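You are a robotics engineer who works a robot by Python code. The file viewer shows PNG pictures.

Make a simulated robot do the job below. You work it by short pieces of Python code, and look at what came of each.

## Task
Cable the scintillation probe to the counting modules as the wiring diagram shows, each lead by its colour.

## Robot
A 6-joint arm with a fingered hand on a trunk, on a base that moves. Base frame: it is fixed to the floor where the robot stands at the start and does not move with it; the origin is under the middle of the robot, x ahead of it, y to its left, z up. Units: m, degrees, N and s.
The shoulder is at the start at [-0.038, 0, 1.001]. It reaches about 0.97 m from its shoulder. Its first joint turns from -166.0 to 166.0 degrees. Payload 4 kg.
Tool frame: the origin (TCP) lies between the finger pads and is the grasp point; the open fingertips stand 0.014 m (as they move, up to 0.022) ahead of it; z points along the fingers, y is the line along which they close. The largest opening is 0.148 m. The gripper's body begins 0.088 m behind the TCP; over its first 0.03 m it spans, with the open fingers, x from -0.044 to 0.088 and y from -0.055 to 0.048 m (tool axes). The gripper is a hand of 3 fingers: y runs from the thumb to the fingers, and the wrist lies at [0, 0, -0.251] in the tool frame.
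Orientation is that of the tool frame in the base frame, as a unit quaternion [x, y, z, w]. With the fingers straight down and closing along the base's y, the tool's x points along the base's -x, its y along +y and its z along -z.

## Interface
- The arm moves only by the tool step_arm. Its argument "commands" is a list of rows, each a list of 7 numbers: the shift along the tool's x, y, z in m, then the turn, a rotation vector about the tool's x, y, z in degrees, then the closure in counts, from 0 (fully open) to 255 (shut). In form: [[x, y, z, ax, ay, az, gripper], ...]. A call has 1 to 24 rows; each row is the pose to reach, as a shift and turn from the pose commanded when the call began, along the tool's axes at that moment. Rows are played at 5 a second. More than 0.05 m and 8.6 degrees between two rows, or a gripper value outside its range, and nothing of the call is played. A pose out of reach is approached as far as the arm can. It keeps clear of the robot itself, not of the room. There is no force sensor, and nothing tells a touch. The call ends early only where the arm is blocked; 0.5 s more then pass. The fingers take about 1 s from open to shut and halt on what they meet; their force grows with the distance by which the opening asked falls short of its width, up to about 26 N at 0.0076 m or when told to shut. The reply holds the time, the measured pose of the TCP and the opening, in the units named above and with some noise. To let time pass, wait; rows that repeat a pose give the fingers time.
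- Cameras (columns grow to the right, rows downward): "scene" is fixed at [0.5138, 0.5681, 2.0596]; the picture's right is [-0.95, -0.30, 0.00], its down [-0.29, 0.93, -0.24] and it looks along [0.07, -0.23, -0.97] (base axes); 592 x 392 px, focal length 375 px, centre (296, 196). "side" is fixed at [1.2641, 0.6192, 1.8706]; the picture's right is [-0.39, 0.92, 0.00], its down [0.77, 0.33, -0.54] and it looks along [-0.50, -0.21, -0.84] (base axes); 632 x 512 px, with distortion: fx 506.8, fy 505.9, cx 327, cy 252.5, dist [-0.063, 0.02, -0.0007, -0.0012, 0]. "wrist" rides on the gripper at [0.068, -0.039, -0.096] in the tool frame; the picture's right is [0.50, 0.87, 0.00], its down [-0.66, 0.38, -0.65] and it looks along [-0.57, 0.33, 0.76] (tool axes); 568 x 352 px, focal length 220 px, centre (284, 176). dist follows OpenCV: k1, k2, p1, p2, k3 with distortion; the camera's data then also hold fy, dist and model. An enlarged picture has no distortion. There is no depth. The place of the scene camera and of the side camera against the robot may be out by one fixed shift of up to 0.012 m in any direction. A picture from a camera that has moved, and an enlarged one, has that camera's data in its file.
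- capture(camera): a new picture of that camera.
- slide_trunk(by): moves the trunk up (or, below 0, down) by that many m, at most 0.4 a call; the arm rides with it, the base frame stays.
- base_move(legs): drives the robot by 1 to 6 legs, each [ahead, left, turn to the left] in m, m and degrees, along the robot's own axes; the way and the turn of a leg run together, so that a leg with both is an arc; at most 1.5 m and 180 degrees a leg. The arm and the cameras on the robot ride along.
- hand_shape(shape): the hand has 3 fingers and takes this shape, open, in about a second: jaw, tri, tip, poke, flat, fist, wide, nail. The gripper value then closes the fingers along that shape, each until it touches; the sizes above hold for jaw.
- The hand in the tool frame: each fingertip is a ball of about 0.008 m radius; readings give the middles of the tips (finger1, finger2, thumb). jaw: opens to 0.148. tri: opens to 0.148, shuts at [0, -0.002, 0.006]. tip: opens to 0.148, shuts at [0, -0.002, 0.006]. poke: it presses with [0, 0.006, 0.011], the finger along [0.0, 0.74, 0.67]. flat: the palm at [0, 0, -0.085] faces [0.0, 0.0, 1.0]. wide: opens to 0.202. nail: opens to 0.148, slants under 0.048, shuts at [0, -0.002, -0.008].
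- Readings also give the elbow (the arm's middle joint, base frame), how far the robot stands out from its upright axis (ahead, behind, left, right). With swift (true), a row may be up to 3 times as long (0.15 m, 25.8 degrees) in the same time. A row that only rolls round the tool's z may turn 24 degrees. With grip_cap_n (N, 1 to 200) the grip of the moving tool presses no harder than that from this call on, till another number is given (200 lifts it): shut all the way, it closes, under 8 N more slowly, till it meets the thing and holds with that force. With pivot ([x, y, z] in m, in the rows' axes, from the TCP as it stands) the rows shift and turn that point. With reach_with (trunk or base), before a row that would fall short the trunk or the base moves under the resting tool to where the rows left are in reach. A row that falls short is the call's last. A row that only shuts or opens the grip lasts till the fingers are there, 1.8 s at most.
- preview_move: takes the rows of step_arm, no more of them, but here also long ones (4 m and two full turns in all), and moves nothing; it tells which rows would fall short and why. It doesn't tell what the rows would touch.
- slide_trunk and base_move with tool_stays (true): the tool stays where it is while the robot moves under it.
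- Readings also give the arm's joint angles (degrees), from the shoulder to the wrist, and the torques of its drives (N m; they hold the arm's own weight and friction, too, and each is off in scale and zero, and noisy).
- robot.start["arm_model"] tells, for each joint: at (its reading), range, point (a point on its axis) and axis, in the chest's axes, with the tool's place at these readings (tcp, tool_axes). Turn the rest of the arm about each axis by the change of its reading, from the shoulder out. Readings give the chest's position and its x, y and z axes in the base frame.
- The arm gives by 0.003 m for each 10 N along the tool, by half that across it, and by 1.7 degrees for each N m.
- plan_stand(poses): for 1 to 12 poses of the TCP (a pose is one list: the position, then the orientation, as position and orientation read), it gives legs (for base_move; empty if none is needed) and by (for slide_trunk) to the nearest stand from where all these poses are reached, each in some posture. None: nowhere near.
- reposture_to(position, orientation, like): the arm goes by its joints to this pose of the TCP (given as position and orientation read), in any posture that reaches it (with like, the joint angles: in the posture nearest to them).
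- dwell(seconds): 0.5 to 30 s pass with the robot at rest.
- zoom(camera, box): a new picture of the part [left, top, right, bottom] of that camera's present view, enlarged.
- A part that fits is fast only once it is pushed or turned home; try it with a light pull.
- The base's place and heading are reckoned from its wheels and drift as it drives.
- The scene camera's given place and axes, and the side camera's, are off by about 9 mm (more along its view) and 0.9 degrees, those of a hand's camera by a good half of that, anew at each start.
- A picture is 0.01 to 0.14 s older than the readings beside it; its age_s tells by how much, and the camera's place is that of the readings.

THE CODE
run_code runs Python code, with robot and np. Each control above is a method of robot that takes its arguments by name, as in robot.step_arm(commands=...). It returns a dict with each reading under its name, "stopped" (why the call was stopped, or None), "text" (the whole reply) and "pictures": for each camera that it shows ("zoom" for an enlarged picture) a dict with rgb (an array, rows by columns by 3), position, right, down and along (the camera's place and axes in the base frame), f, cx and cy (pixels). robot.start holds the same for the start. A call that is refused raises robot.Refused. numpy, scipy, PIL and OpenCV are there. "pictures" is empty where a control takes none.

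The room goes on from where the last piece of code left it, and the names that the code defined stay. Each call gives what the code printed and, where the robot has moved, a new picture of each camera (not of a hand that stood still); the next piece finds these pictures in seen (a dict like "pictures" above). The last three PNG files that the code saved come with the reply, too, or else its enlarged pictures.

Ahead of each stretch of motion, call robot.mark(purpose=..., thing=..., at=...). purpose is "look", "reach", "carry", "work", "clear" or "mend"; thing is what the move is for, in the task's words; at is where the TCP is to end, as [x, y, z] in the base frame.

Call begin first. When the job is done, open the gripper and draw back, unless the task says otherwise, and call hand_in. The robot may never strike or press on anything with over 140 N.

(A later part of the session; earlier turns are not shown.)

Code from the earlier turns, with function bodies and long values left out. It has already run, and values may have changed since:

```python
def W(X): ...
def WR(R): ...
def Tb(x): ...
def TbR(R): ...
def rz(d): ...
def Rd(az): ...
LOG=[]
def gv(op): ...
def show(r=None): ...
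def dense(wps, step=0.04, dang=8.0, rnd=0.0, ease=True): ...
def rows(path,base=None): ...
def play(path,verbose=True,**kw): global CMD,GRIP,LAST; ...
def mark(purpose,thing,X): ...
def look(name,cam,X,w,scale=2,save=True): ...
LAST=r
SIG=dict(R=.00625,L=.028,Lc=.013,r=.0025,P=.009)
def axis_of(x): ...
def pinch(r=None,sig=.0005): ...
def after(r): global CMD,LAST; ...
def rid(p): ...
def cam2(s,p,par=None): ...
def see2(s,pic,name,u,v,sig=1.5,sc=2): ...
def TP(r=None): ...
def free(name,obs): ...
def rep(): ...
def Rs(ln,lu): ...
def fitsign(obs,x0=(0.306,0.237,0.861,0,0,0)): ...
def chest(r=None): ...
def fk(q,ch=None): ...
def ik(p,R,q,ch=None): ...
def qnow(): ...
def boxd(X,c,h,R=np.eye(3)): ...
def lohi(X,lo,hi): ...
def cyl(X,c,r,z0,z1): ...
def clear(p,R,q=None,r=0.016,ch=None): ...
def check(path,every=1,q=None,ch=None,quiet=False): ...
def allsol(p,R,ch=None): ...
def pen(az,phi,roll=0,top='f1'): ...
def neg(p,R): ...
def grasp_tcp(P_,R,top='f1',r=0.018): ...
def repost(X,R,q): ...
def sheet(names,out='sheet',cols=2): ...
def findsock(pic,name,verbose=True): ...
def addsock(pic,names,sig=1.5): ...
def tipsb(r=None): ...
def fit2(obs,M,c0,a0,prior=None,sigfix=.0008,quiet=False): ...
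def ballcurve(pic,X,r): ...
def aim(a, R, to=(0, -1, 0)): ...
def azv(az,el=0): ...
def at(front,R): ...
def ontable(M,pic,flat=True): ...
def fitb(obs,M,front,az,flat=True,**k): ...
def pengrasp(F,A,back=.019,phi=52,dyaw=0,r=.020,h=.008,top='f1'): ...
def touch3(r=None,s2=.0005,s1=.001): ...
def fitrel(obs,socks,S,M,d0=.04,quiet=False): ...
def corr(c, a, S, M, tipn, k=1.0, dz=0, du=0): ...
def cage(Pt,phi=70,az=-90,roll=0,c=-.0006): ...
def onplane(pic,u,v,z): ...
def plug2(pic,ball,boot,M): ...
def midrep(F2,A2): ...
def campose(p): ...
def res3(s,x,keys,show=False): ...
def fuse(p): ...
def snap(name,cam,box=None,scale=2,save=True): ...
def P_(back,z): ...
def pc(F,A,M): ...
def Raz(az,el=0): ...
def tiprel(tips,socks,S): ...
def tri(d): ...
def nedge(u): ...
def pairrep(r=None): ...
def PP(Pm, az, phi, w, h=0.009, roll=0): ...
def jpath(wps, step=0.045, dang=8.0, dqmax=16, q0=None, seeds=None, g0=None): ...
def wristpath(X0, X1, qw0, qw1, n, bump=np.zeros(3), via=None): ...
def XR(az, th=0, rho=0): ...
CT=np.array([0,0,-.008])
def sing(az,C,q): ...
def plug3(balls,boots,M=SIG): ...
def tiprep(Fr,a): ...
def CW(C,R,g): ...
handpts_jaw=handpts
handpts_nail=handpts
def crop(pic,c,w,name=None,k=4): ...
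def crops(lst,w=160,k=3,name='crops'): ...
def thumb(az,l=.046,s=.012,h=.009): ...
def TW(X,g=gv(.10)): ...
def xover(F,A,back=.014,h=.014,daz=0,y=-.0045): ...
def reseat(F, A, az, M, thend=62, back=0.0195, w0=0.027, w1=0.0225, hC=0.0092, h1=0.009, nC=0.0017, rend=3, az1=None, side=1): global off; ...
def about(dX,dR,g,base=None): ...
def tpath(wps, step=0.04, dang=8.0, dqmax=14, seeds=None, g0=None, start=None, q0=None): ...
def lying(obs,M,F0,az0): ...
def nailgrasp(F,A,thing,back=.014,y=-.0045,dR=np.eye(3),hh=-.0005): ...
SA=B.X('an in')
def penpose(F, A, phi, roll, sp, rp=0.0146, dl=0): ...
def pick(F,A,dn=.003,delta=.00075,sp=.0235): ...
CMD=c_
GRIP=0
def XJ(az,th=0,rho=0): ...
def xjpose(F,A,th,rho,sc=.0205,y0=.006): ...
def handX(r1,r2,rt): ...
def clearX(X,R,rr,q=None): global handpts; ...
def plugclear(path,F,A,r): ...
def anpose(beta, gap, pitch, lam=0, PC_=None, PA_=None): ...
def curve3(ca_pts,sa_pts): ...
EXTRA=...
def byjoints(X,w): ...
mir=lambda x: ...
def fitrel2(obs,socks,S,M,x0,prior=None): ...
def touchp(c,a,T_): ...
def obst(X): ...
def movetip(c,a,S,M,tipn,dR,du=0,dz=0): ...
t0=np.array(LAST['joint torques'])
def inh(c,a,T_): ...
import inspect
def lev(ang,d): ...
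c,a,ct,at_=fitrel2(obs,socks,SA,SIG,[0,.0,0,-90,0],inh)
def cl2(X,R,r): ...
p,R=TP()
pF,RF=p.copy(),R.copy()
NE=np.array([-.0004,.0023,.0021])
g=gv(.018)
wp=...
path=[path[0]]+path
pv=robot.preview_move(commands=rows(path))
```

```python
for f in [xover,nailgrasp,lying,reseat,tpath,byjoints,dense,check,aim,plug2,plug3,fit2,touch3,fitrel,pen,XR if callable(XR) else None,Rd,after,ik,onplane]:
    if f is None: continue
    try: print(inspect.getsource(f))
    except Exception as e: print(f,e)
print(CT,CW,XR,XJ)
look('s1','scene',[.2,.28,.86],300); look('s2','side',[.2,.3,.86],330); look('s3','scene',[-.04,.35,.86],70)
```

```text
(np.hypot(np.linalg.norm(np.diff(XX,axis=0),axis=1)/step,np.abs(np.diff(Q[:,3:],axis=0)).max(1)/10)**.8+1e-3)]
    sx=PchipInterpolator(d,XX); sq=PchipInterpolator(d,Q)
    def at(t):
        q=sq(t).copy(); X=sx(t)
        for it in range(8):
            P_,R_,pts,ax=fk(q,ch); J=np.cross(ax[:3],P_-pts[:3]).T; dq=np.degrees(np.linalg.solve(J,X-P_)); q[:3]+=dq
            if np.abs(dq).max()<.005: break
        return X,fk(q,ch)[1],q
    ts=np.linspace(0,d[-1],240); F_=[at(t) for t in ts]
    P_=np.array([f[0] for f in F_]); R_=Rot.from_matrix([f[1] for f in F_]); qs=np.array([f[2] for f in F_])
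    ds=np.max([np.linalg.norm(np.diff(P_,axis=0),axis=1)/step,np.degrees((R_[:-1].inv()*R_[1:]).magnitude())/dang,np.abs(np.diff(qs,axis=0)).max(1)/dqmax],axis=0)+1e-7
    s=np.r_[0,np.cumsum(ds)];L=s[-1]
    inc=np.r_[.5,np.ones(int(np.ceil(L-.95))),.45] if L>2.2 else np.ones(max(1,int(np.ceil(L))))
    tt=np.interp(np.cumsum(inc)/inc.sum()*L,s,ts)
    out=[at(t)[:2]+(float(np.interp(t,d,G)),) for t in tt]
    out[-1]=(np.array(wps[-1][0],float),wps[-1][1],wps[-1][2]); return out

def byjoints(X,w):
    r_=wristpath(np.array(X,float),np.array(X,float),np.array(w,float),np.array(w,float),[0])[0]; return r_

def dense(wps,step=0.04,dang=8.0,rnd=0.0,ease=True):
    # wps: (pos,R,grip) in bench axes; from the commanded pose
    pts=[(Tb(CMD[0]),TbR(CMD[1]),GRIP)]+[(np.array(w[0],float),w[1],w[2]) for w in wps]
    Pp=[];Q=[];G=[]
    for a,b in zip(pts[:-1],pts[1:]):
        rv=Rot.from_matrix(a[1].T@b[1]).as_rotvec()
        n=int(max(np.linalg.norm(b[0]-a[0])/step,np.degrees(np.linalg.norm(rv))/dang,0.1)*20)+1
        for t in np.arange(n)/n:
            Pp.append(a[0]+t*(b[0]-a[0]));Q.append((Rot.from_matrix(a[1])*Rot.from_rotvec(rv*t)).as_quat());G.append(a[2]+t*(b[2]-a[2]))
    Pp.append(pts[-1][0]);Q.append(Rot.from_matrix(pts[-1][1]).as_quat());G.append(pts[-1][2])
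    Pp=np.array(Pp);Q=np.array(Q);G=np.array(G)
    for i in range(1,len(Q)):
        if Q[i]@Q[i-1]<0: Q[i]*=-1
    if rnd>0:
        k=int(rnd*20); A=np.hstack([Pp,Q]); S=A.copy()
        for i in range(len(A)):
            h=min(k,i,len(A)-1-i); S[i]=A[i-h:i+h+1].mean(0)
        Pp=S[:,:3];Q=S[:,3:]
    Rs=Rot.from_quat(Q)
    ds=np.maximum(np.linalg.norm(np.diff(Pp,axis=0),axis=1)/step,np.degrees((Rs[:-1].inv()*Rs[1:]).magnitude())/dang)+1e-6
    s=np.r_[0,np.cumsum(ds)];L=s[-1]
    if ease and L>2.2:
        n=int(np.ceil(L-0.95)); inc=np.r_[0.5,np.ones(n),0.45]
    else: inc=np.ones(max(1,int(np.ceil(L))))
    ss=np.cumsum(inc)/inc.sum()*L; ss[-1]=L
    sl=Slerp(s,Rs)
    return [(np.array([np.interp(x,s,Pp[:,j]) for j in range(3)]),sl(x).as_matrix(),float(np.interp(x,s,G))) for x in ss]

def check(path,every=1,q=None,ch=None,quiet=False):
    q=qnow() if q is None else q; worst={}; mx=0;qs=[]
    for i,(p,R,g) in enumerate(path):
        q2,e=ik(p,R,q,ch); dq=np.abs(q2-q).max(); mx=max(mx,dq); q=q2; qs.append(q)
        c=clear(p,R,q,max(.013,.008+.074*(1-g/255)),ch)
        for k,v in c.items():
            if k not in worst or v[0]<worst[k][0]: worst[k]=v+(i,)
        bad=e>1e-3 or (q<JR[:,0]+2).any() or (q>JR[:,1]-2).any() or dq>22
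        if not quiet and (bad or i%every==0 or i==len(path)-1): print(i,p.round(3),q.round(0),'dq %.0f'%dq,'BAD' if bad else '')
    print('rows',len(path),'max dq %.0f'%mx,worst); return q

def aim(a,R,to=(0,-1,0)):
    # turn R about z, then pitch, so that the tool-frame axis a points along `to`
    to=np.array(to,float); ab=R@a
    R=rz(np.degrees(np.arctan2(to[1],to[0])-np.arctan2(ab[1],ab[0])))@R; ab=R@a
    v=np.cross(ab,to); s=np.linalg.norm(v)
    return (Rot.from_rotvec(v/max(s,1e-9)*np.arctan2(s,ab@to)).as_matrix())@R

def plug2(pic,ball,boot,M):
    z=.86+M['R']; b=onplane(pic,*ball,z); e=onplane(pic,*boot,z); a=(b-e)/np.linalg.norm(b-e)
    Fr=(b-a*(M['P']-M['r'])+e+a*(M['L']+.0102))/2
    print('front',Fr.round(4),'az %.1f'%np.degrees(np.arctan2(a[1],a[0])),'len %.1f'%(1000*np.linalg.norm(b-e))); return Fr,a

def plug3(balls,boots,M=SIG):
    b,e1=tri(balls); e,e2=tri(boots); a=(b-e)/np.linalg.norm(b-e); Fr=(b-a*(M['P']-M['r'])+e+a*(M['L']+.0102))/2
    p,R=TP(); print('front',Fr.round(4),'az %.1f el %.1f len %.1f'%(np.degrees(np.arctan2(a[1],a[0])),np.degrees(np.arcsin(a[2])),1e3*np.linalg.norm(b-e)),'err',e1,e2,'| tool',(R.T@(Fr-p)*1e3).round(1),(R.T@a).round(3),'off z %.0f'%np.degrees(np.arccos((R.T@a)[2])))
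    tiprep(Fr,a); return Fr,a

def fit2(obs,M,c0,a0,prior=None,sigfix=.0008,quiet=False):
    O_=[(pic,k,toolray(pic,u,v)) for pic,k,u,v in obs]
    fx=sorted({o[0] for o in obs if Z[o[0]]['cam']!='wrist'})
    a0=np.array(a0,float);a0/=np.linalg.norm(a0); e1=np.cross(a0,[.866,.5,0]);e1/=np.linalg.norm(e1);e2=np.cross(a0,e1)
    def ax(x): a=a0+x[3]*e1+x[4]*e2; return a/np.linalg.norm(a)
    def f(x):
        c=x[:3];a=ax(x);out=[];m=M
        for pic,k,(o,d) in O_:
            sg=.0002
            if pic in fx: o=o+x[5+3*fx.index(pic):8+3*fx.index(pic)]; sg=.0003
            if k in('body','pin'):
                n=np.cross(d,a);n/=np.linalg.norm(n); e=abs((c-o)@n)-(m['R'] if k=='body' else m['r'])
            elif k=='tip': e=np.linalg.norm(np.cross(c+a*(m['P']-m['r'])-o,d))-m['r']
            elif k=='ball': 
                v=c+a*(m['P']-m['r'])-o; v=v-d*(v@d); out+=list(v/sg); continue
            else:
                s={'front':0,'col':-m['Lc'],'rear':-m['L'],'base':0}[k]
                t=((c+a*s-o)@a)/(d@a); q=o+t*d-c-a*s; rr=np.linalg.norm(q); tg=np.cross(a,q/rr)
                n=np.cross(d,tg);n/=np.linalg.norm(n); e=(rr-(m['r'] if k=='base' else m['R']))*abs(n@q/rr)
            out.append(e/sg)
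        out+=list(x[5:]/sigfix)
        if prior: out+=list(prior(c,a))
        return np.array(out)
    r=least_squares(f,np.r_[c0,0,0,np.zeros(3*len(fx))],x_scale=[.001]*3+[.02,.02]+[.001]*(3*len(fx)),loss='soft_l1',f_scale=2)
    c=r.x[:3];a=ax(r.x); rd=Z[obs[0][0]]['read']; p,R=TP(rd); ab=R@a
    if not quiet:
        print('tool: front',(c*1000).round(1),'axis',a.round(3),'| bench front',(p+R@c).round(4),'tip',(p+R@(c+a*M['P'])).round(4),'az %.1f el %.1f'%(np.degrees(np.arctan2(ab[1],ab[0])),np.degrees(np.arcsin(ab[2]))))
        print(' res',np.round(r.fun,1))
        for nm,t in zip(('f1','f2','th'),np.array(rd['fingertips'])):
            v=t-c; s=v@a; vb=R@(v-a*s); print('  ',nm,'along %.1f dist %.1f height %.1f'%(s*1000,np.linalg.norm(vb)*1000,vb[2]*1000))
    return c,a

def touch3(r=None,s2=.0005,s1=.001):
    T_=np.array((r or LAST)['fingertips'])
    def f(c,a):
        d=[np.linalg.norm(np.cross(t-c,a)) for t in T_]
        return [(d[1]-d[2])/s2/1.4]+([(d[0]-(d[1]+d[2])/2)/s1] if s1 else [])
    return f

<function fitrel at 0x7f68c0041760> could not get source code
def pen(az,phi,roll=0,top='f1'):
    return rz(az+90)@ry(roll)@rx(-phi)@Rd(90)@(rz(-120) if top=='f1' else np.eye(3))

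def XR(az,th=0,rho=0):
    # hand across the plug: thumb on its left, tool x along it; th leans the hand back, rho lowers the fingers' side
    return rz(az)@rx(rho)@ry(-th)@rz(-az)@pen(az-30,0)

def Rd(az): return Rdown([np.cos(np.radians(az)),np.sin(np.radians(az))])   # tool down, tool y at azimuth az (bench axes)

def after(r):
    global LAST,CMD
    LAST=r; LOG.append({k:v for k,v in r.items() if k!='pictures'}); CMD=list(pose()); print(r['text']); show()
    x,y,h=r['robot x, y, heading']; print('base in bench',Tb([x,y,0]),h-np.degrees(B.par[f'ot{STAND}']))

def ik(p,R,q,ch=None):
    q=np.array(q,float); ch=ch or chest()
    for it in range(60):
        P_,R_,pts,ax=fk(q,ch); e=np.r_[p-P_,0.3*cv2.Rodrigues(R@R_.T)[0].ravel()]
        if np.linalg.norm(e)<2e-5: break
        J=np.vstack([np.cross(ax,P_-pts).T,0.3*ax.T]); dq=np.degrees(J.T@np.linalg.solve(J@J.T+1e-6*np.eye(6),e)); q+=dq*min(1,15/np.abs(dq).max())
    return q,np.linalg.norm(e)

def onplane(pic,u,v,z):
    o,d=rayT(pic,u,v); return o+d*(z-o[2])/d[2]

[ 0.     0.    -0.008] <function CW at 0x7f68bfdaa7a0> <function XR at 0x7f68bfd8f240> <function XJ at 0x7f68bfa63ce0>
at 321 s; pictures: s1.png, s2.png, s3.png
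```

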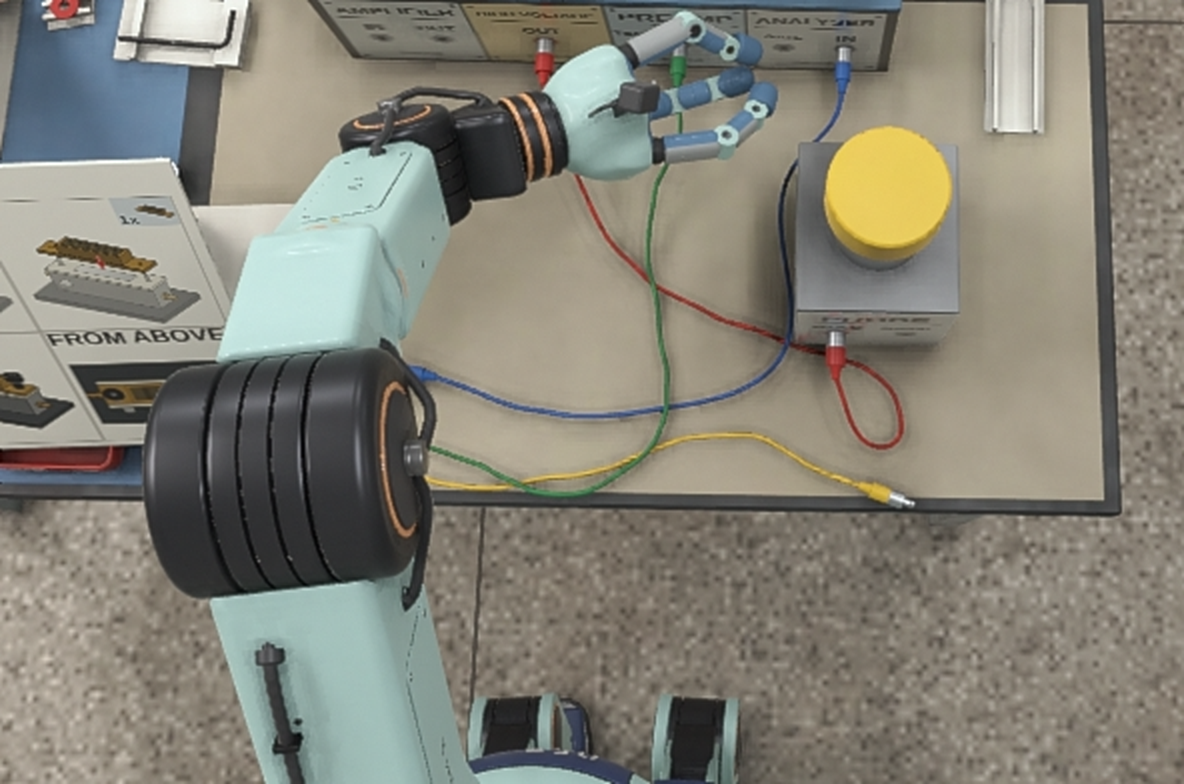

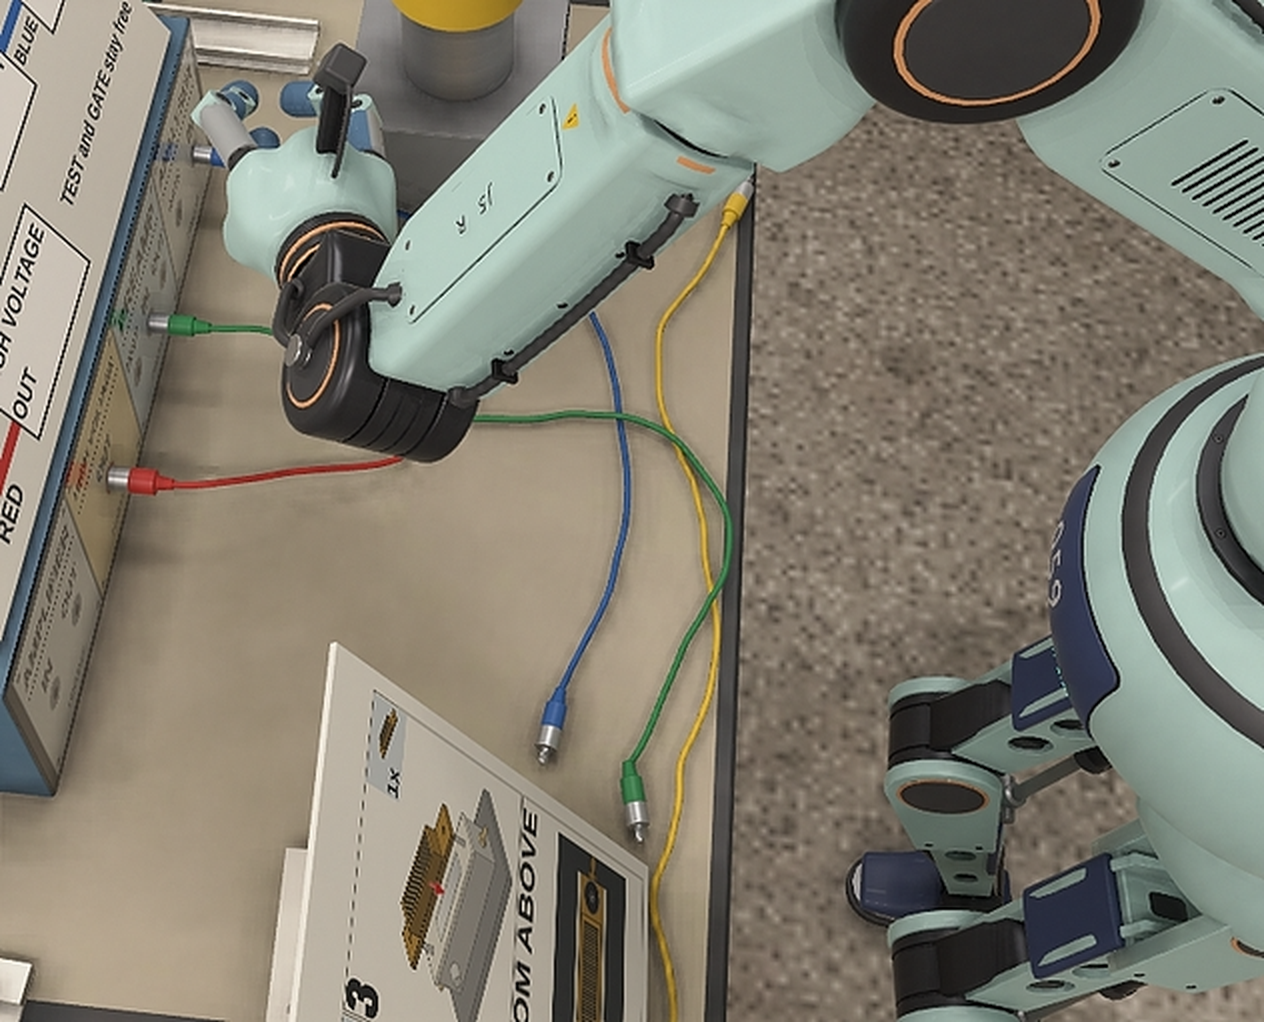

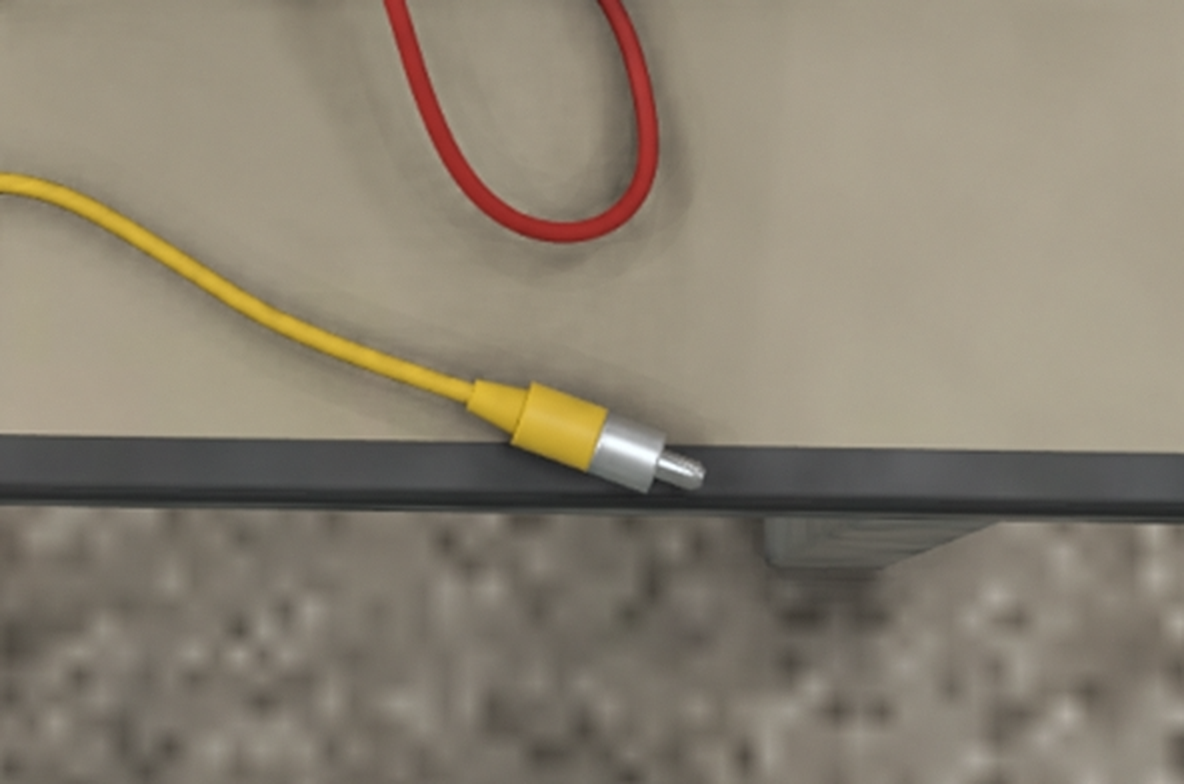

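```python
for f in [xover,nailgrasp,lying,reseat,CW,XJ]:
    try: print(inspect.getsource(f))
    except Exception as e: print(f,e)
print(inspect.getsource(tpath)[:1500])
FY,AY=plug2('s3',(690,473),(470,393),SIG)
def trace(pic,pts,z=.8622):
    P_=np.array([onplane(pic,u,v,z) for u,v in pts]); print(P_[:,:2].round(3).tolist(),'len %.3f'%np.linalg.norm(np.diff(P_,axis=0),axis=1).sum()); return P_
Y=trace('s2',[(725,228),(700,280),(668,320),(659,360),(663,410),(685,455),(702,520),(705,580),(717,640),(708,705),(682,765),(678,820),(657,880),(658,930),(672,980),(674,1020)])
Gc=trace('s2',[(210,329),(275,331)],.90)
Gc=trace('s2',[(480,419),(540,419),(590,413),(650,425),(700,468),(728,520),(722,580),(690,635),(660,700),(635,762)])
Bc=trace('s2',[(593,315),(612,370),(625,450),(627,520),(612,590),(585,650),(562,690)])
FB,AB=plug2('s2',(544,760),(561,688),SIG); FG,AG=plug2('s2',(640,835),(630,761),SIG)
```

```text
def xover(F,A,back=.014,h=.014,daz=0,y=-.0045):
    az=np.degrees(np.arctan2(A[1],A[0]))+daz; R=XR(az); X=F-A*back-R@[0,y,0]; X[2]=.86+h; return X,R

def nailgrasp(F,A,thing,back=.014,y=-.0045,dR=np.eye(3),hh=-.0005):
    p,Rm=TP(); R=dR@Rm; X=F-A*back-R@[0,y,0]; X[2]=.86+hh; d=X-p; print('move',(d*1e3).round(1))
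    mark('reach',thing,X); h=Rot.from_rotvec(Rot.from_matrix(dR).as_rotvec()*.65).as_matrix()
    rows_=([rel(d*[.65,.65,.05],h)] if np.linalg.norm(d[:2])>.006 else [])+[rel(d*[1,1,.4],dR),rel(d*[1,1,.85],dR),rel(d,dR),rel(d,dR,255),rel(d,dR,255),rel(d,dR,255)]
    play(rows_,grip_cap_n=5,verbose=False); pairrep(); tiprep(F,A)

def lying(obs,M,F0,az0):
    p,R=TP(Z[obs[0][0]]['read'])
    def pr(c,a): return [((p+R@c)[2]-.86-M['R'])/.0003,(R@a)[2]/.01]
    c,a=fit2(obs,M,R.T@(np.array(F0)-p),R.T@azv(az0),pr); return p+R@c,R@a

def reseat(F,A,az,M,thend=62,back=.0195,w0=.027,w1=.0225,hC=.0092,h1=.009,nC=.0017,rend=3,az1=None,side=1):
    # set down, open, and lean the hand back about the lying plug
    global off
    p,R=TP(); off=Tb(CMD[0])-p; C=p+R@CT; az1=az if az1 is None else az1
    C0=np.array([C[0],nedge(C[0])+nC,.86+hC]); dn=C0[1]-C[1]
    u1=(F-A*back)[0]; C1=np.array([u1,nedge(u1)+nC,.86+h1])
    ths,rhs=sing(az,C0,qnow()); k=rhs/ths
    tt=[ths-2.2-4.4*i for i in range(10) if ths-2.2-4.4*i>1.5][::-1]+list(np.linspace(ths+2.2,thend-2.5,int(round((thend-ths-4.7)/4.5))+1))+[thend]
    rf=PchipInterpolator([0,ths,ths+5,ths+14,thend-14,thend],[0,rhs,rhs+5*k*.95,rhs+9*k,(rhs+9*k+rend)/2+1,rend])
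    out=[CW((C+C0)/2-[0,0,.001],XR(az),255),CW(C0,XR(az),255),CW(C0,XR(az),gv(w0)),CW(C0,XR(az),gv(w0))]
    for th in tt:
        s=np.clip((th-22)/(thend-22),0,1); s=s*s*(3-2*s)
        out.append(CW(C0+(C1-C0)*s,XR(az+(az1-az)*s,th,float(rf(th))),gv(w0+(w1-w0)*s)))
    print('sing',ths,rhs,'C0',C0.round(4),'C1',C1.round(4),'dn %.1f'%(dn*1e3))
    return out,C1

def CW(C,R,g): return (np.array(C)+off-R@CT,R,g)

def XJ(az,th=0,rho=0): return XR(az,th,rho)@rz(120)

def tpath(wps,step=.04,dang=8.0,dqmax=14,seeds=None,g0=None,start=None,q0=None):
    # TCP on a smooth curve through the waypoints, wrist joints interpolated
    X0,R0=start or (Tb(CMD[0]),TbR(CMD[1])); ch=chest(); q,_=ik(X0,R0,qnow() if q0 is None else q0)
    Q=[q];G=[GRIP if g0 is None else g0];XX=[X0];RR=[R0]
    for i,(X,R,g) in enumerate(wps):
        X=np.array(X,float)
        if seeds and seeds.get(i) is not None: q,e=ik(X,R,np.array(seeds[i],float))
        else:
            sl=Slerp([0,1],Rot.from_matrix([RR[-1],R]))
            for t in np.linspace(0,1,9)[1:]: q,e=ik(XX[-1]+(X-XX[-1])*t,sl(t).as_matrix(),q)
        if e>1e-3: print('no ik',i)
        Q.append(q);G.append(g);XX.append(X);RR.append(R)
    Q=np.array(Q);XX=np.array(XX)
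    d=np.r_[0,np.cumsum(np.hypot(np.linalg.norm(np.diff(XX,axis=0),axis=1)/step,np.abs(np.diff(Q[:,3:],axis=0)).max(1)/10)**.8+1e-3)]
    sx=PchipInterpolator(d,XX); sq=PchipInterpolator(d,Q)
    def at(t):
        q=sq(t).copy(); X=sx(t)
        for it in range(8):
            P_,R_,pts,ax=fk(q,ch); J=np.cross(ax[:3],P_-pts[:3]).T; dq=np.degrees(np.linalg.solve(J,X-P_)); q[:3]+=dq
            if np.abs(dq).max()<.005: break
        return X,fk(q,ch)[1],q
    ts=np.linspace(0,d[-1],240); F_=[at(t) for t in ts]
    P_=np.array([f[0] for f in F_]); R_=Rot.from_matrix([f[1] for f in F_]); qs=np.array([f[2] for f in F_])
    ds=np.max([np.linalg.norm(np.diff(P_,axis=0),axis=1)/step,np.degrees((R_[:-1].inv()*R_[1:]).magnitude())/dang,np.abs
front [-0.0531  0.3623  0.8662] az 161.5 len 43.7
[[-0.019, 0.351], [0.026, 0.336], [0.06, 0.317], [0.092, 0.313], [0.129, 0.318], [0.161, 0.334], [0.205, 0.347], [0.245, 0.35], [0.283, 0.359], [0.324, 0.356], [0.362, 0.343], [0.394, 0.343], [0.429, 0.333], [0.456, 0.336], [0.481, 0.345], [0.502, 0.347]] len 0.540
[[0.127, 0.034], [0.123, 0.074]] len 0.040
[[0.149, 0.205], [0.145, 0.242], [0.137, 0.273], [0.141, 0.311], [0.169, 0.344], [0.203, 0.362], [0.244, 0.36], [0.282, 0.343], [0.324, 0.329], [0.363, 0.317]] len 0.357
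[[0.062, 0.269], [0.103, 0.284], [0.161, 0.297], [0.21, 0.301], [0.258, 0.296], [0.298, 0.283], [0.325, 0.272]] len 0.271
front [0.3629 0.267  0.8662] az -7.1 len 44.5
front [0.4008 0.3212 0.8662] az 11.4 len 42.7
at 321 s; pictures: none, as the robot has not moved
```

```python
p,R=TP(); print(clear(p,R,qnow(),.082))
# blue plug as an obstacle
EXTRA['blue']=(np.array([SA+[0,n_,0] for n_ in np.arange(.004,.04,.006)]),.0063)
print({k:(v[0].round(3).tolist()[:3],v[1]) for k,v in EXTRA.items()})
handpts=handpts_nail
X,Rr_=xover(FY,AY); X=X+[0,.002,.0025]
qT,e=ik(X,Rr_,np.array([20,20,130,0,50,0.])); print(X,qT,e)
for az in (185,270): print(az,ik(np.array([-.16,.372,.875]),XR(az),qT)[0])
wps=[(np.array([.075,.20,1.07]),None,0)]
q0=qnow(); print(q0)
m=byjoints([.07,.24,1.06],q0[3:]*.55+qT[3:]*.45); print(m)
```

```text
{'table': (93, 'f150'), 'bin': (55, 'f150'), 'diag': (59, 'tip'), 'probe': (16, 'f30'), 'sign': (87, 'wrist'), 'green': (44, 'f150'), 'gcord': (37, 'f150')}
{'green': ([[0.136, 0.0, 0.914], [0.136, 0.004, 0.914], [0.136, 0.008, 0.914]], 0.00625), 'gcord': ([[0.136, 0.037, 0.916], [0.135, 0.04, 0.916], [0.135, 0.043, 0.916]], 0.0023), 'blue': ([[0.0, 0.004, 0.914], [0.0, 0.01, 0.914], [0.0, 0.016, 0.914]], 0.0063)}
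[-0.0384  0.3641  0.8765] [ 41.6956  30.7447 124.5113  10.6995  20.8009 147.9604] 1.285939675529639e-05
185 [ 53.2143  38.6513 107.7271   9.0092  30.4988 115.1256]
270 [ 53.2133  38.6514 107.7267   9.0086  30.4998  30.1272]
[ -7.   37.2 104.3 -93.   65.6 -78.5]
(array([0.07, 0.24, 1.06]), array([[ 0.8388,  0.1353, -0.5274],
       [ 0.1064, -0.9907, -0.085 ],
       [-0.5339,  0.0152, -0.8454]]), array([  4.2714,  11.2554, 120.3076, -46.3352,  45.4404,  23.4072]))
at 321 s; pictures: none, as the robot has not moved
```

```python
last=None
for L in LOG:
    k=tuple(np.round(L['robot x, y, heading'],2))
    if k!=last: print(L['clock'],k,L.get('trunk') or '',end=' | '); last=k
print()
g0=GRIP; GRIP=0
m1=byjoints([.07,.17,1.065],q0[3:]*.72+qT[3:]*.28); m2=byjoints([.03,.325,1.02],q0[3:]*.25+qT[3:]*.75); m3=byjoints(X+[.004,0,.045],q0[3:]*.04+qT[3:]*.96)
path=tpath([(m1[0],m1[1],110),(m2[0],m2[1],gv(.045)),(m3[0],m3[1],gv(.034)),(X,Rr_,gv(.032))],seeds={0:m1[2],1:m2[2],2:m3[2],3:qT},dqmax=16)
check(path,every=3); GRIP=g0
```

```text
4.7 (np.float64(-0.0), np.float64(0.0), np.float64(-0.2))  | 59.4 (np.float64(0.64), np.float64(0.84), np.float64(-71.5))  | 262.9 (np.float64(0.64), np.float64(0.84), np.float64(-71.6))  | 263.6 (np.float64(0.64), np.float64(0.84), np.float64(-71.5))  | 
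0 [0.079 0.081 1.051] [ -7.  36. 105. -92.  66. -75.] dq 3 
3 [0.077 0.106 1.058] [ -7.  32. 107. -84.  62. -58.] dq 6 
6 [0.075 0.13  1.062] [ -5.  27. 109. -76.  59. -42.] dq 5 
9 [0.072 0.154 1.065] [ -3.  23. 111. -69.  55. -26.] dq 5 
12 [0.069 0.178 1.065] [ -1.  19. 113. -62.  52. -10.] dq 5 
15 [0.065 0.202 1.063] [  2.  16. 115. -54.  49.   6.] dq 5 
18 [0.061 0.227 1.059] [  5.  13. 118. -47.  46.  22.] dq 5 
21 [0.056 0.251 1.053] [  9.  11. 121. -40.  43.  37.] dq 5 
24 [0.051 0.274 1.046] [ 13.   9. 123. -33.  40.  52.] dq 5 
27 [0.044 0.295 1.038] [ 17.   7. 126. -27.  37.  66.] dq 5 
30 [0.037 0.313 1.028] [ 21.   7. 128. -20.  34.  81.] dq 5 
33 [0.027 0.329 1.017] [ 26.   7. 130. -14.  31.  95.] dq 5 
36 [0.01  0.342 0.998] [ 31.  10. 130.  -7.  29. 109.] dq 4 
39 [-0.012  0.355  0.97 ] [ 36.  14. 130.  -1.  26. 122.] dq 4 
42 [-0.032  0.364  0.932] [ 40.  21. 128.   5.  23. 136.] dq 5 
45 [-0.038  0.364  0.876] [ 42.  31. 125.  11.  21. 148.] dq 2 
rows 46 max dq 6 {'table': (16, 'f150', 45), 'bin': (51, 'f150', 3), 'diag': (57, 'f150', 3), 'probe': (2, 'f150', 18), 'sign': (88, 'wrist', 0), 'green': (43, 'f150', 0), 'gcord': (37, 'f150', 0), 'blue': (126, 'f150', 0)}
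at 321 s; pictures: none, as the robot has not moved
```

```python
mark('reach','yellow lead',X)
r=robot.hand_shape(shape='nail'); c_=CMD; after(r); CMD=c_; GRIP=0; SHAPE='nail'; handpts=handpts_nail
m1=byjoints([.098,.16,1.07],q0[3:]*.76+qT[3:]*.24); m2=byjoints([.04,.33,1.02],q0[3:]*.27+qT[3:]*.73); m3=byjoints(X+[.004,0,.045],q0[3:]*.04+qT[3:]*.96)
path=tpath([(m1[0],m1[1],gv(.05)),(m2[0],m2[1],gv(.04)),(m3[0],m3[1],gv(.034)),(X,Rr_,gv(.032))],seeds={0:m1[2],1:m2[2],2:m3[2],3:qT},dqmax=16,dang=13,step=.03)
check(path,every=4)
```

```text
clock: 321.9
position: [0.6719, 0.2447, 1.048]
orientation: [0.036, 0.815, -0.402, -0.416]
grip_width: 0.1399
shape: nail
fingertips: [[0.0701, 0.0397, 0.0056], [-0.0702, 0.0403, 0.0064], [-0.0001, -0.0811, 0.0053]]
joint angles: [-7.0, 37.3, 0.0, 104.2, -93.0, 65.7, -78.5]
joint torques: [-0.84, -23.05, -0.38, -4.39, -0.6, 0.57, 0.07]
elbow: [0.7525, 0.5981, 1.3973]
trunk travel left (down, up): [-0.3, 0.017]
robot x, y, heading: [0.6422, 0.8411, -71.5]
stands out: [0.652, 0.26, 0.349, 0.26]
chest position: [0.6248, 0.8823, 1.1558]
chest axes: [[0.3136, -0.9444, -0.099], [0.9491, 0.3151, 0.0], [0.0312, -0.094, 0.9951]]
t 321.9 stopped None TCP [0.0787 0.0764 1.048 ] z [-0.8614 -0.3855 -0.3308] yaz 94.9 w 0.1399
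  cmd-meas mm [0. 0. 0.] deg [0. 0. 0.]
  tips [[0.0701, 0.0397, 0.0056], [-0.0702, 0.0403, 0.0064], [-0.0001, -0.0811, 0.0053]] q [-7.0, 37.3, 0.0, 104.2, -93.0, 65.7, -78.5] tau [-0.84, -23.05, -0.38, -4.39, -0.6, 0.57, 0.07]
base in bench [0.2285 0.6545 0.    ] -88.88042897596088
0 [0.082 0.084 1.052] [ -7.  36. 105. -91.  65. -74.] dq 5 
4 [0.097 0.139 1.069] [ -7.  25. 111. -74.  58. -38.] dq 9 
8 [0.095 0.193 1.068] [ -3.  16. 116. -59.  51.  -4.] dq 8 
12 [0.081 0.249 1.057] [  4.  10. 122. -44.  44.  29.] dq 8 
16 [0.061 0.298 1.04 ] [ 13.   7. 127. -30.  38.  60.] dq 8 
20 [0.038 0.332 1.018] [ 24.   6. 130. -16.  32.  89.] dq 7 
24 [-0.004  0.354  0.976] [ 35.  13. 130.  -3.  27. 118.] dq 7 
28 [-0.038  0.364  0.89 ] [ 42.  29. 125.  10.  21. 146.] dq 6 
29 [-0.038  0.364  0.876] [ 42.  31. 124.  11.  21. 148.] dq 2 
rows 30 max dq 9 {'table': (16, 'f150', 29), 'bin': (56, 'f150', 0), 'diag': (62, 'f150', 1), 'probe': (23, 'f30', 0), 'sign': (85, 'wrist', 1), 'green': (48, 'f150', 0), 'gcord': (43, 'f150', 0), 'blue': (132, 'f150', 0)}
at 322 s; pictures: scene, wrist, side
```

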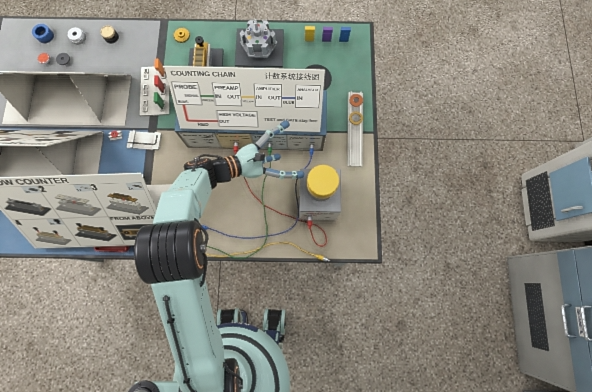

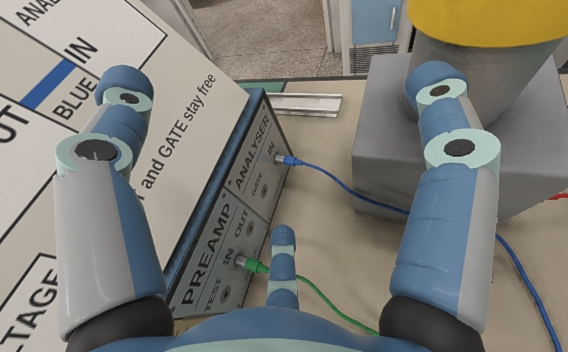

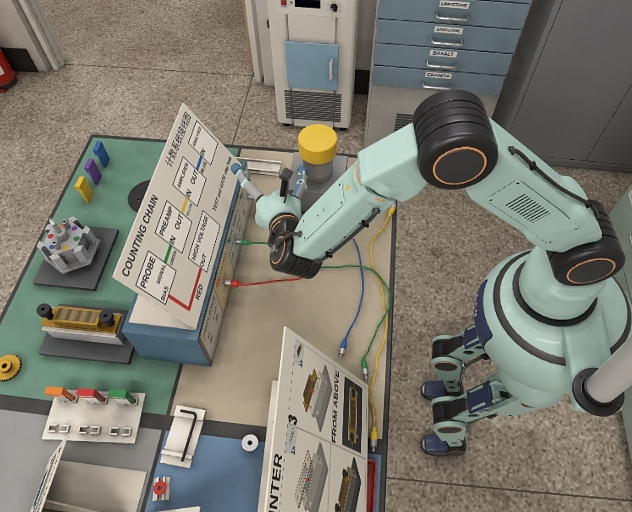

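```python
play(path,swift=True)
snap('w1','wrist',[184,60,404,196]); look('s3','scene',[-.04,.35,.87],70)
```

```text
t 329.5 stopped None TCP [-0.0368  0.3611  0.8743] z [ 0.0038  0.0051 -1.    ] yaz 71.4 w 0.0335
  cmd-meas mm [-1.5934  3.0155  2.2   ] deg [-0.2917  0.215   0.0917]
  tips [[0.0216, 0.0128, -0.0078], [-0.0212, 0.0126, -0.0074], [0.0002, -0.0234, -0.0078]] q [41.4, 31.5, 0.0, 123.5, 10.5, 21.4, 148.5] tau [0.82, -19.78, -0.36, -2.78, 0.24, -0.08, 0.01]
at 329 s; pictures: scene, wrist, side, w1.png, s3.png
```

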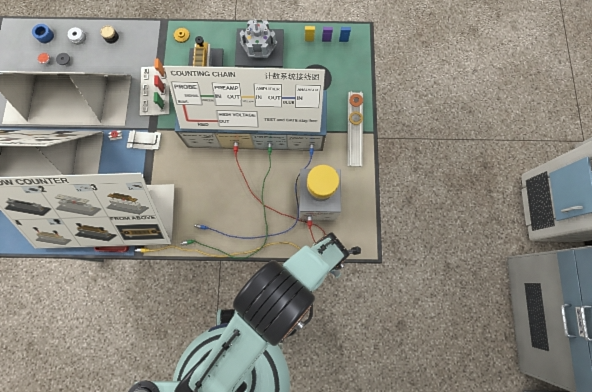

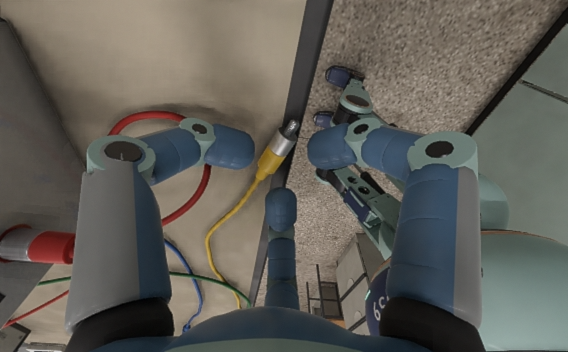

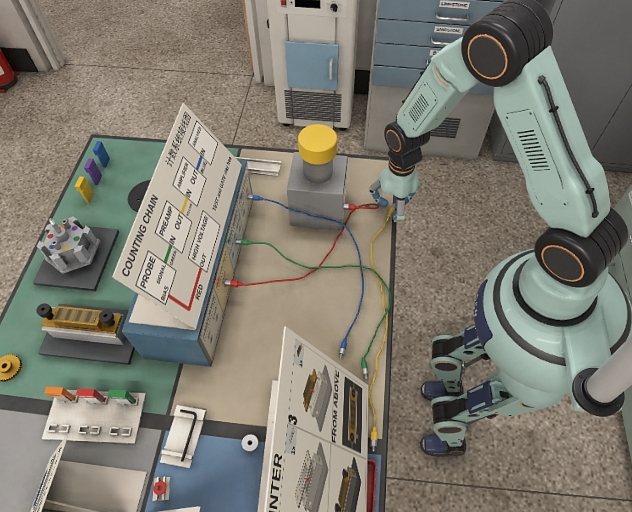

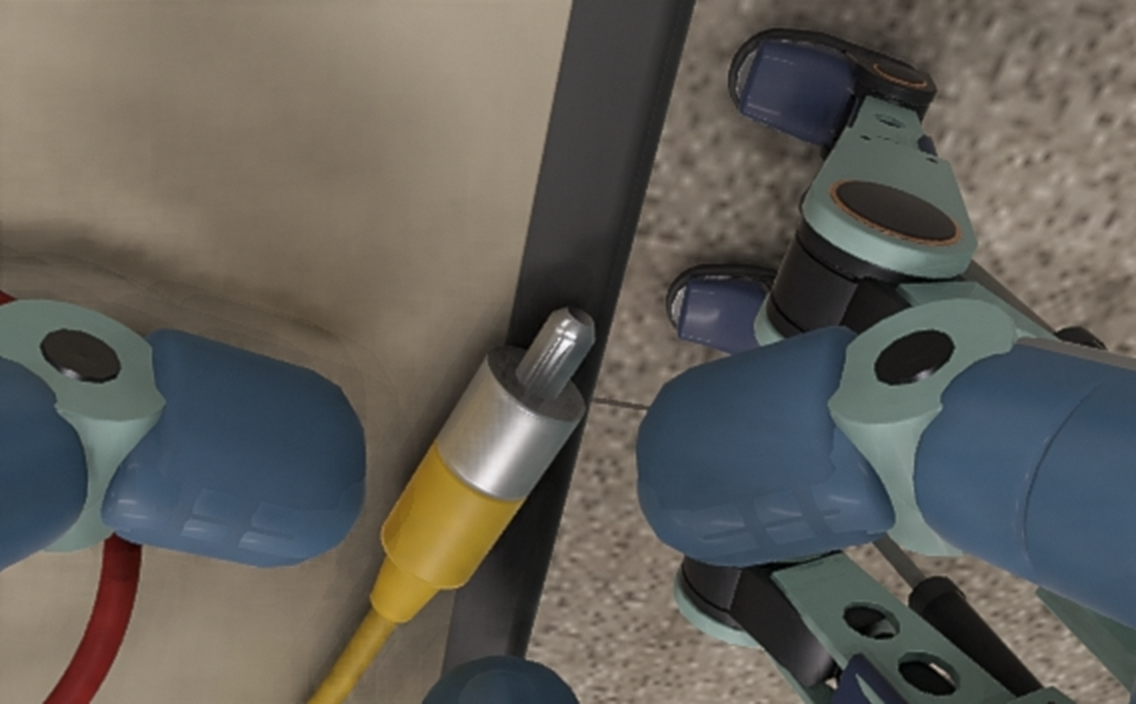

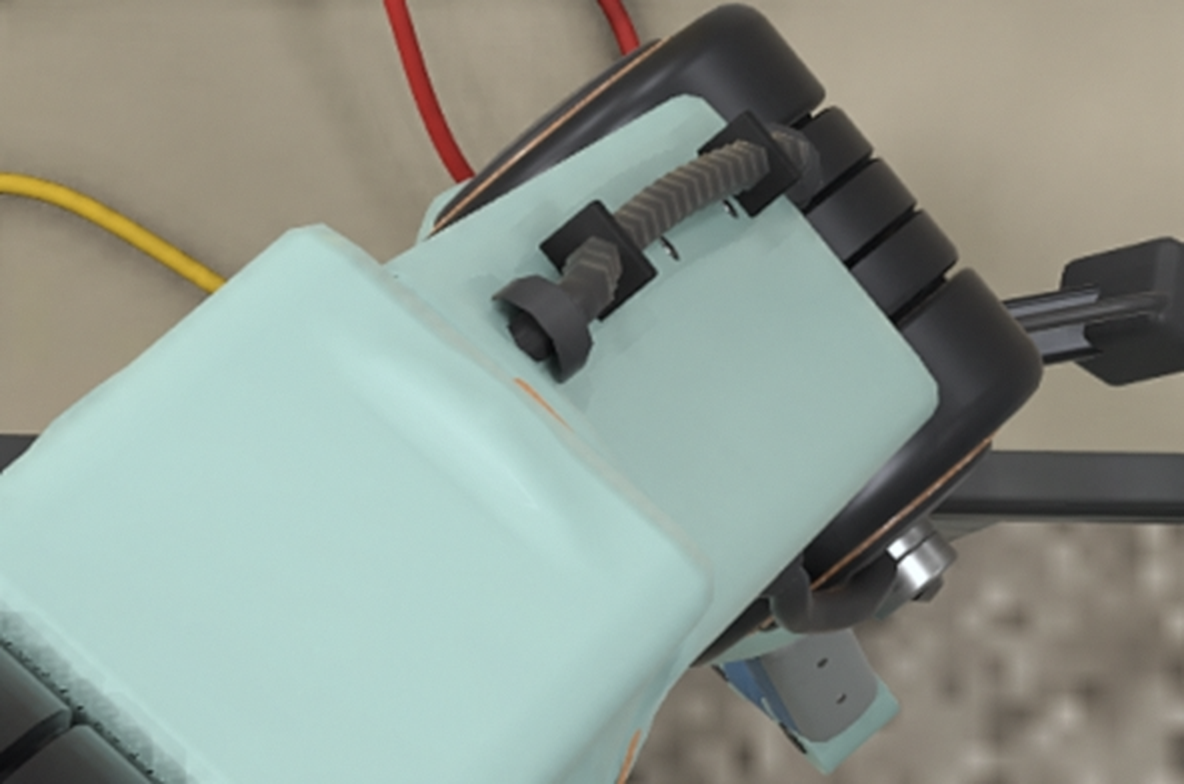

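```python
obs=[('w1','body',386,524),('w1','body',436,442),('w1','body',480,369),('w1','body',470,577),('w1','body',524,499),('w1','body',577,425),('w1','ball',571,328),('w1','col',474,487),('w1','rear',420,576)]
F,A=lying(obs,SIG,FY,161.5); print(F-FY); plug2('w1',(571,328),(391,609),SIG)
tiprep(F,A)
for uv in ((694,0),(600,365),(530,650)): print(onplane('w1',*uv,.86), nedge(onplane('w1',*uv,.86)[0]))
```

```text
tool: front [15.3 -3.8  8.1] axis [ 1.    -0.004 -0.007] | bench front [-0.0525  0.3636  0.8662] tip [-0.0608  0.3664  0.8662] az 161.6 el 0.3
 res [-0.8 -1.1 -1.1 -1.2 -1.1 -0.2 -0.8  0.4 -0.5  2.6 -0.8 -0.3  0.5]
   f1 along 6.4 dist 23.0 height 16.0
   f2 along -36.4 dist 22.6 height 15.9
   th along -14.9 dist 25.4 height 15.9
[ 0.0006  0.0013 -0.0001]
front [-0.0522  0.3634  0.8662] az 161.7 len 44.9
   f1 along 6.4 dist 23.0 angle 136
   f2 along -36.4 dist 22.6 angle 135
   th along -14.9 dist 25.4 angle 39
[-0.09    0.3705  0.86  ] 0.3701101003907256
[-0.0517  0.3707  0.86  ] 0.3703476385753331
[-0.0065  0.3715  0.86  ] 0.3706279728854517
at 329 s; pictures: none, as the robot has not moved
```

```python
nailgrasp(F,A,'yellow lead',hh=.0001)
show(); snap('w1','wrist',[184,60,404,196])
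```

```text
move [ -0.9   1.2 -14.2]
h [9.6 9.6 8.2] pair dist 24.2 r [16.  11.9 16.5] z [-9.4 -9.3 -8.1] w 0.0154
   f1 along 2.2 dist 13.5 angle 165
   f2 along -21.6 dist 10.6 angle 161
   th along -11.9 dist 12.3 angle 10
t 332.0 stopped None TCP [-0.0405  0.3642  0.8602] z [ 0.0038  0.0051 -1.    ] yaz 71.5 w 0.0154
  cmd-meas mm [1.1314 1.1004 2.06  ] deg [-0.2917  0.215  -0.0229]
  tips [[0.0134, 0.0087, -0.0094], [-0.0104, 0.0057, -0.0093], [-0.0008, -0.0165, -0.0081]] q [41.6, 33.4, 0.0, 123.7, 11.6, 19.4, 147.0] tau [0.65, -19.29, -0.32, -3.17, 0.16, -0.01, 0.06]
at 332 s; pictures: scene, wrist, side, w1.png
```

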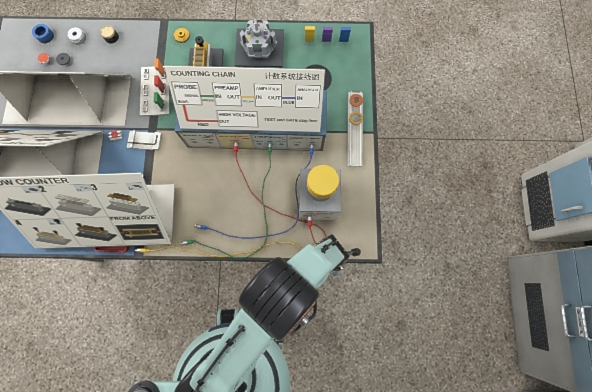

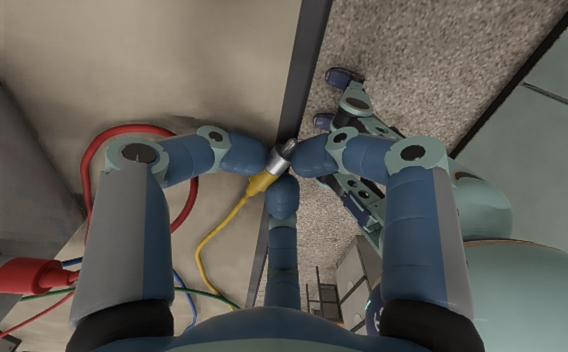

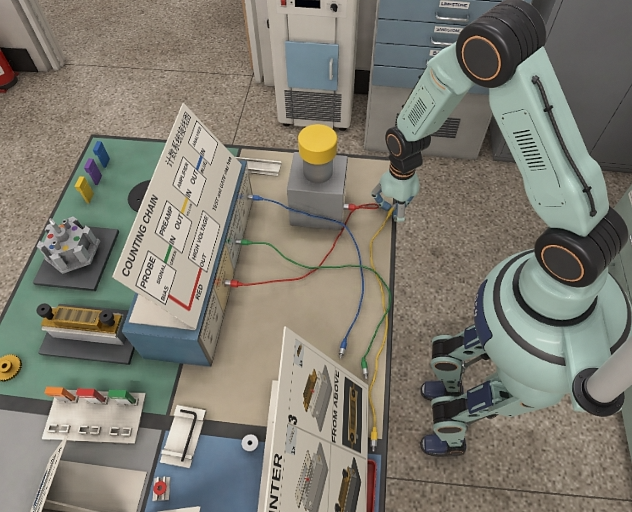

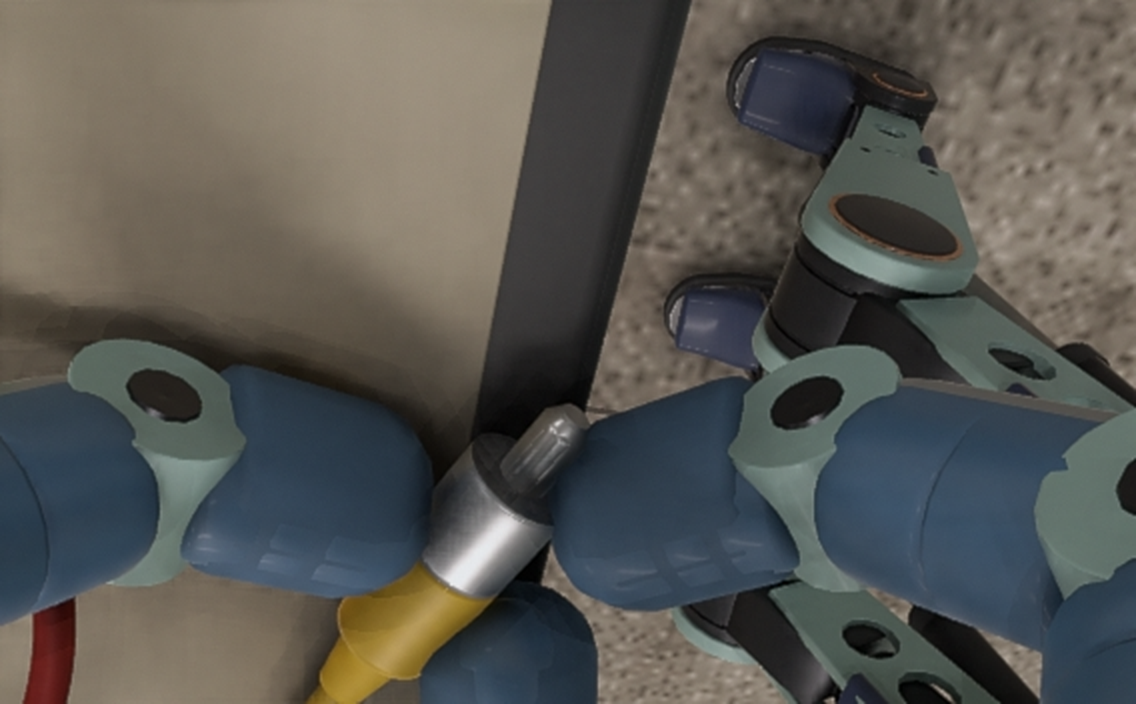

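```python
obs=[('w1','body',470,445),('w1','body',436,486),('w1','body',343,600),('w1','body',548,543),('w1','body',494,598),('w1','body',424,672),('w1','ball',564,425),('w1','col',450,588),('w1','rear',375,668)]
F2,A2=lying(obs,SIG,F,158); tiprep(F2,A2)
```

```text
tool: front [12.1 -3.8 -6.2] axis [ 0.994  0.109 -0.005] | bench front [-0.0522  0.3649  0.8662] tip [-0.0602  0.3686  0.8663] az 155.2 el 0.2
 res [-0.7 -0.5 -0.4  0.8 -0.4 -0.9 -1.   1.  -0.9  2.8 -0.8 -0.   0.3]
   f1 along 2.7 dist 12.7 height 3.3
   f2 along -21.3 dist 12.3 height 3.3
   th along -14.2 dist 11.4 height 1.9
   f1 along 2.7 dist 12.7 angle 165
   f2 along -21.3 dist 12.3 angle 165
   th along -14.2 dist 11.4 angle 10
at 332 s; pictures: none, as the robot has not moved
```

```python
p,R=TP(); off=Tb(CMD[0])-p; off=np.array([0,.002,.0022]); C=p+R@CT; print(C)
uS=-.170
wps=[CW(C+[0,-.001,.008],XR(161.5),255),CW(C+[-.012,-.006,.016],XR(165),255),CW([-.10,.352,.886],XR(180),255),CW([-.15,.360,.882],XR(188),255),CW([uS,nedge(uS)+.001,.8755],XR(190),255)]
path=[wps[0]]
c0=CMD; CMD=[W(wps[0][0]),WR(wps[0][1])]; path+=dense(wps[1:],step=.02,dang=6,rnd=.8); CMD=c0
check(path,every=2)
mark('carry','yellow lead',path[-1][0])
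play(path)
snap('w1','wrist',[184,60,404,196]); look('s2','side',[.2,.3,.86],330)
```

```text
[-0.0395  0.3647  0.8681]
0 [-0.04   0.366  0.87 ] [ 42.  32. 124.  11.  20. 147.] dq 2 
2 [-0.066  0.359  0.879] [ 44.  32. 120.  10.  24. 138.] dq 7 
4 [-0.105  0.355  0.88 ] [ 47.  35. 114.   9.  27. 125.] dq 6 
6 [-0.144  0.362  0.876] [ 51.  38. 109.   9.  30. 115.] dq 5 
8 [-0.17   0.373  0.87 ] [ 54.  40. 106.   9.  31. 110.] dq 2 
rows 9 max dq 7 {'table': (9, 'f270', 8), 'bin': (292, 'f270', 3), 'diag': (312, 'f270', 3), 'probe': (52, 'f270', 3), 'sign': (406, 'f150', 0), 'green': (321, 'f270', 0), 'gcord': (247, 'f150', 0), 'blue': (256, 'f270', 2)}
t 334.2 stopped None TCP [-0.1703  0.3715  0.8679] z [ 0.0041  0.0017 -1.    ] yaz 100.2 w 0.0146
  cmd-meas mm [0.3227 1.1414 1.8   ] deg [-0.0996  0.2361 -0.1639]
  tips [[0.012, 0.0072, -0.0091], [-0.0111, 0.0059, -0.0079], [-0.0008, -0.0165, -0.0081]] q [53.8, 40.6, 0.0, 105.3, 9.1, 31.3, 109.3] tau [0.76, -22.87, -0.17, -3.75, 0.01, -0.12, 0.12]
at 335 s; pictures: scene, wrist, side, w1.png, s2.png
```

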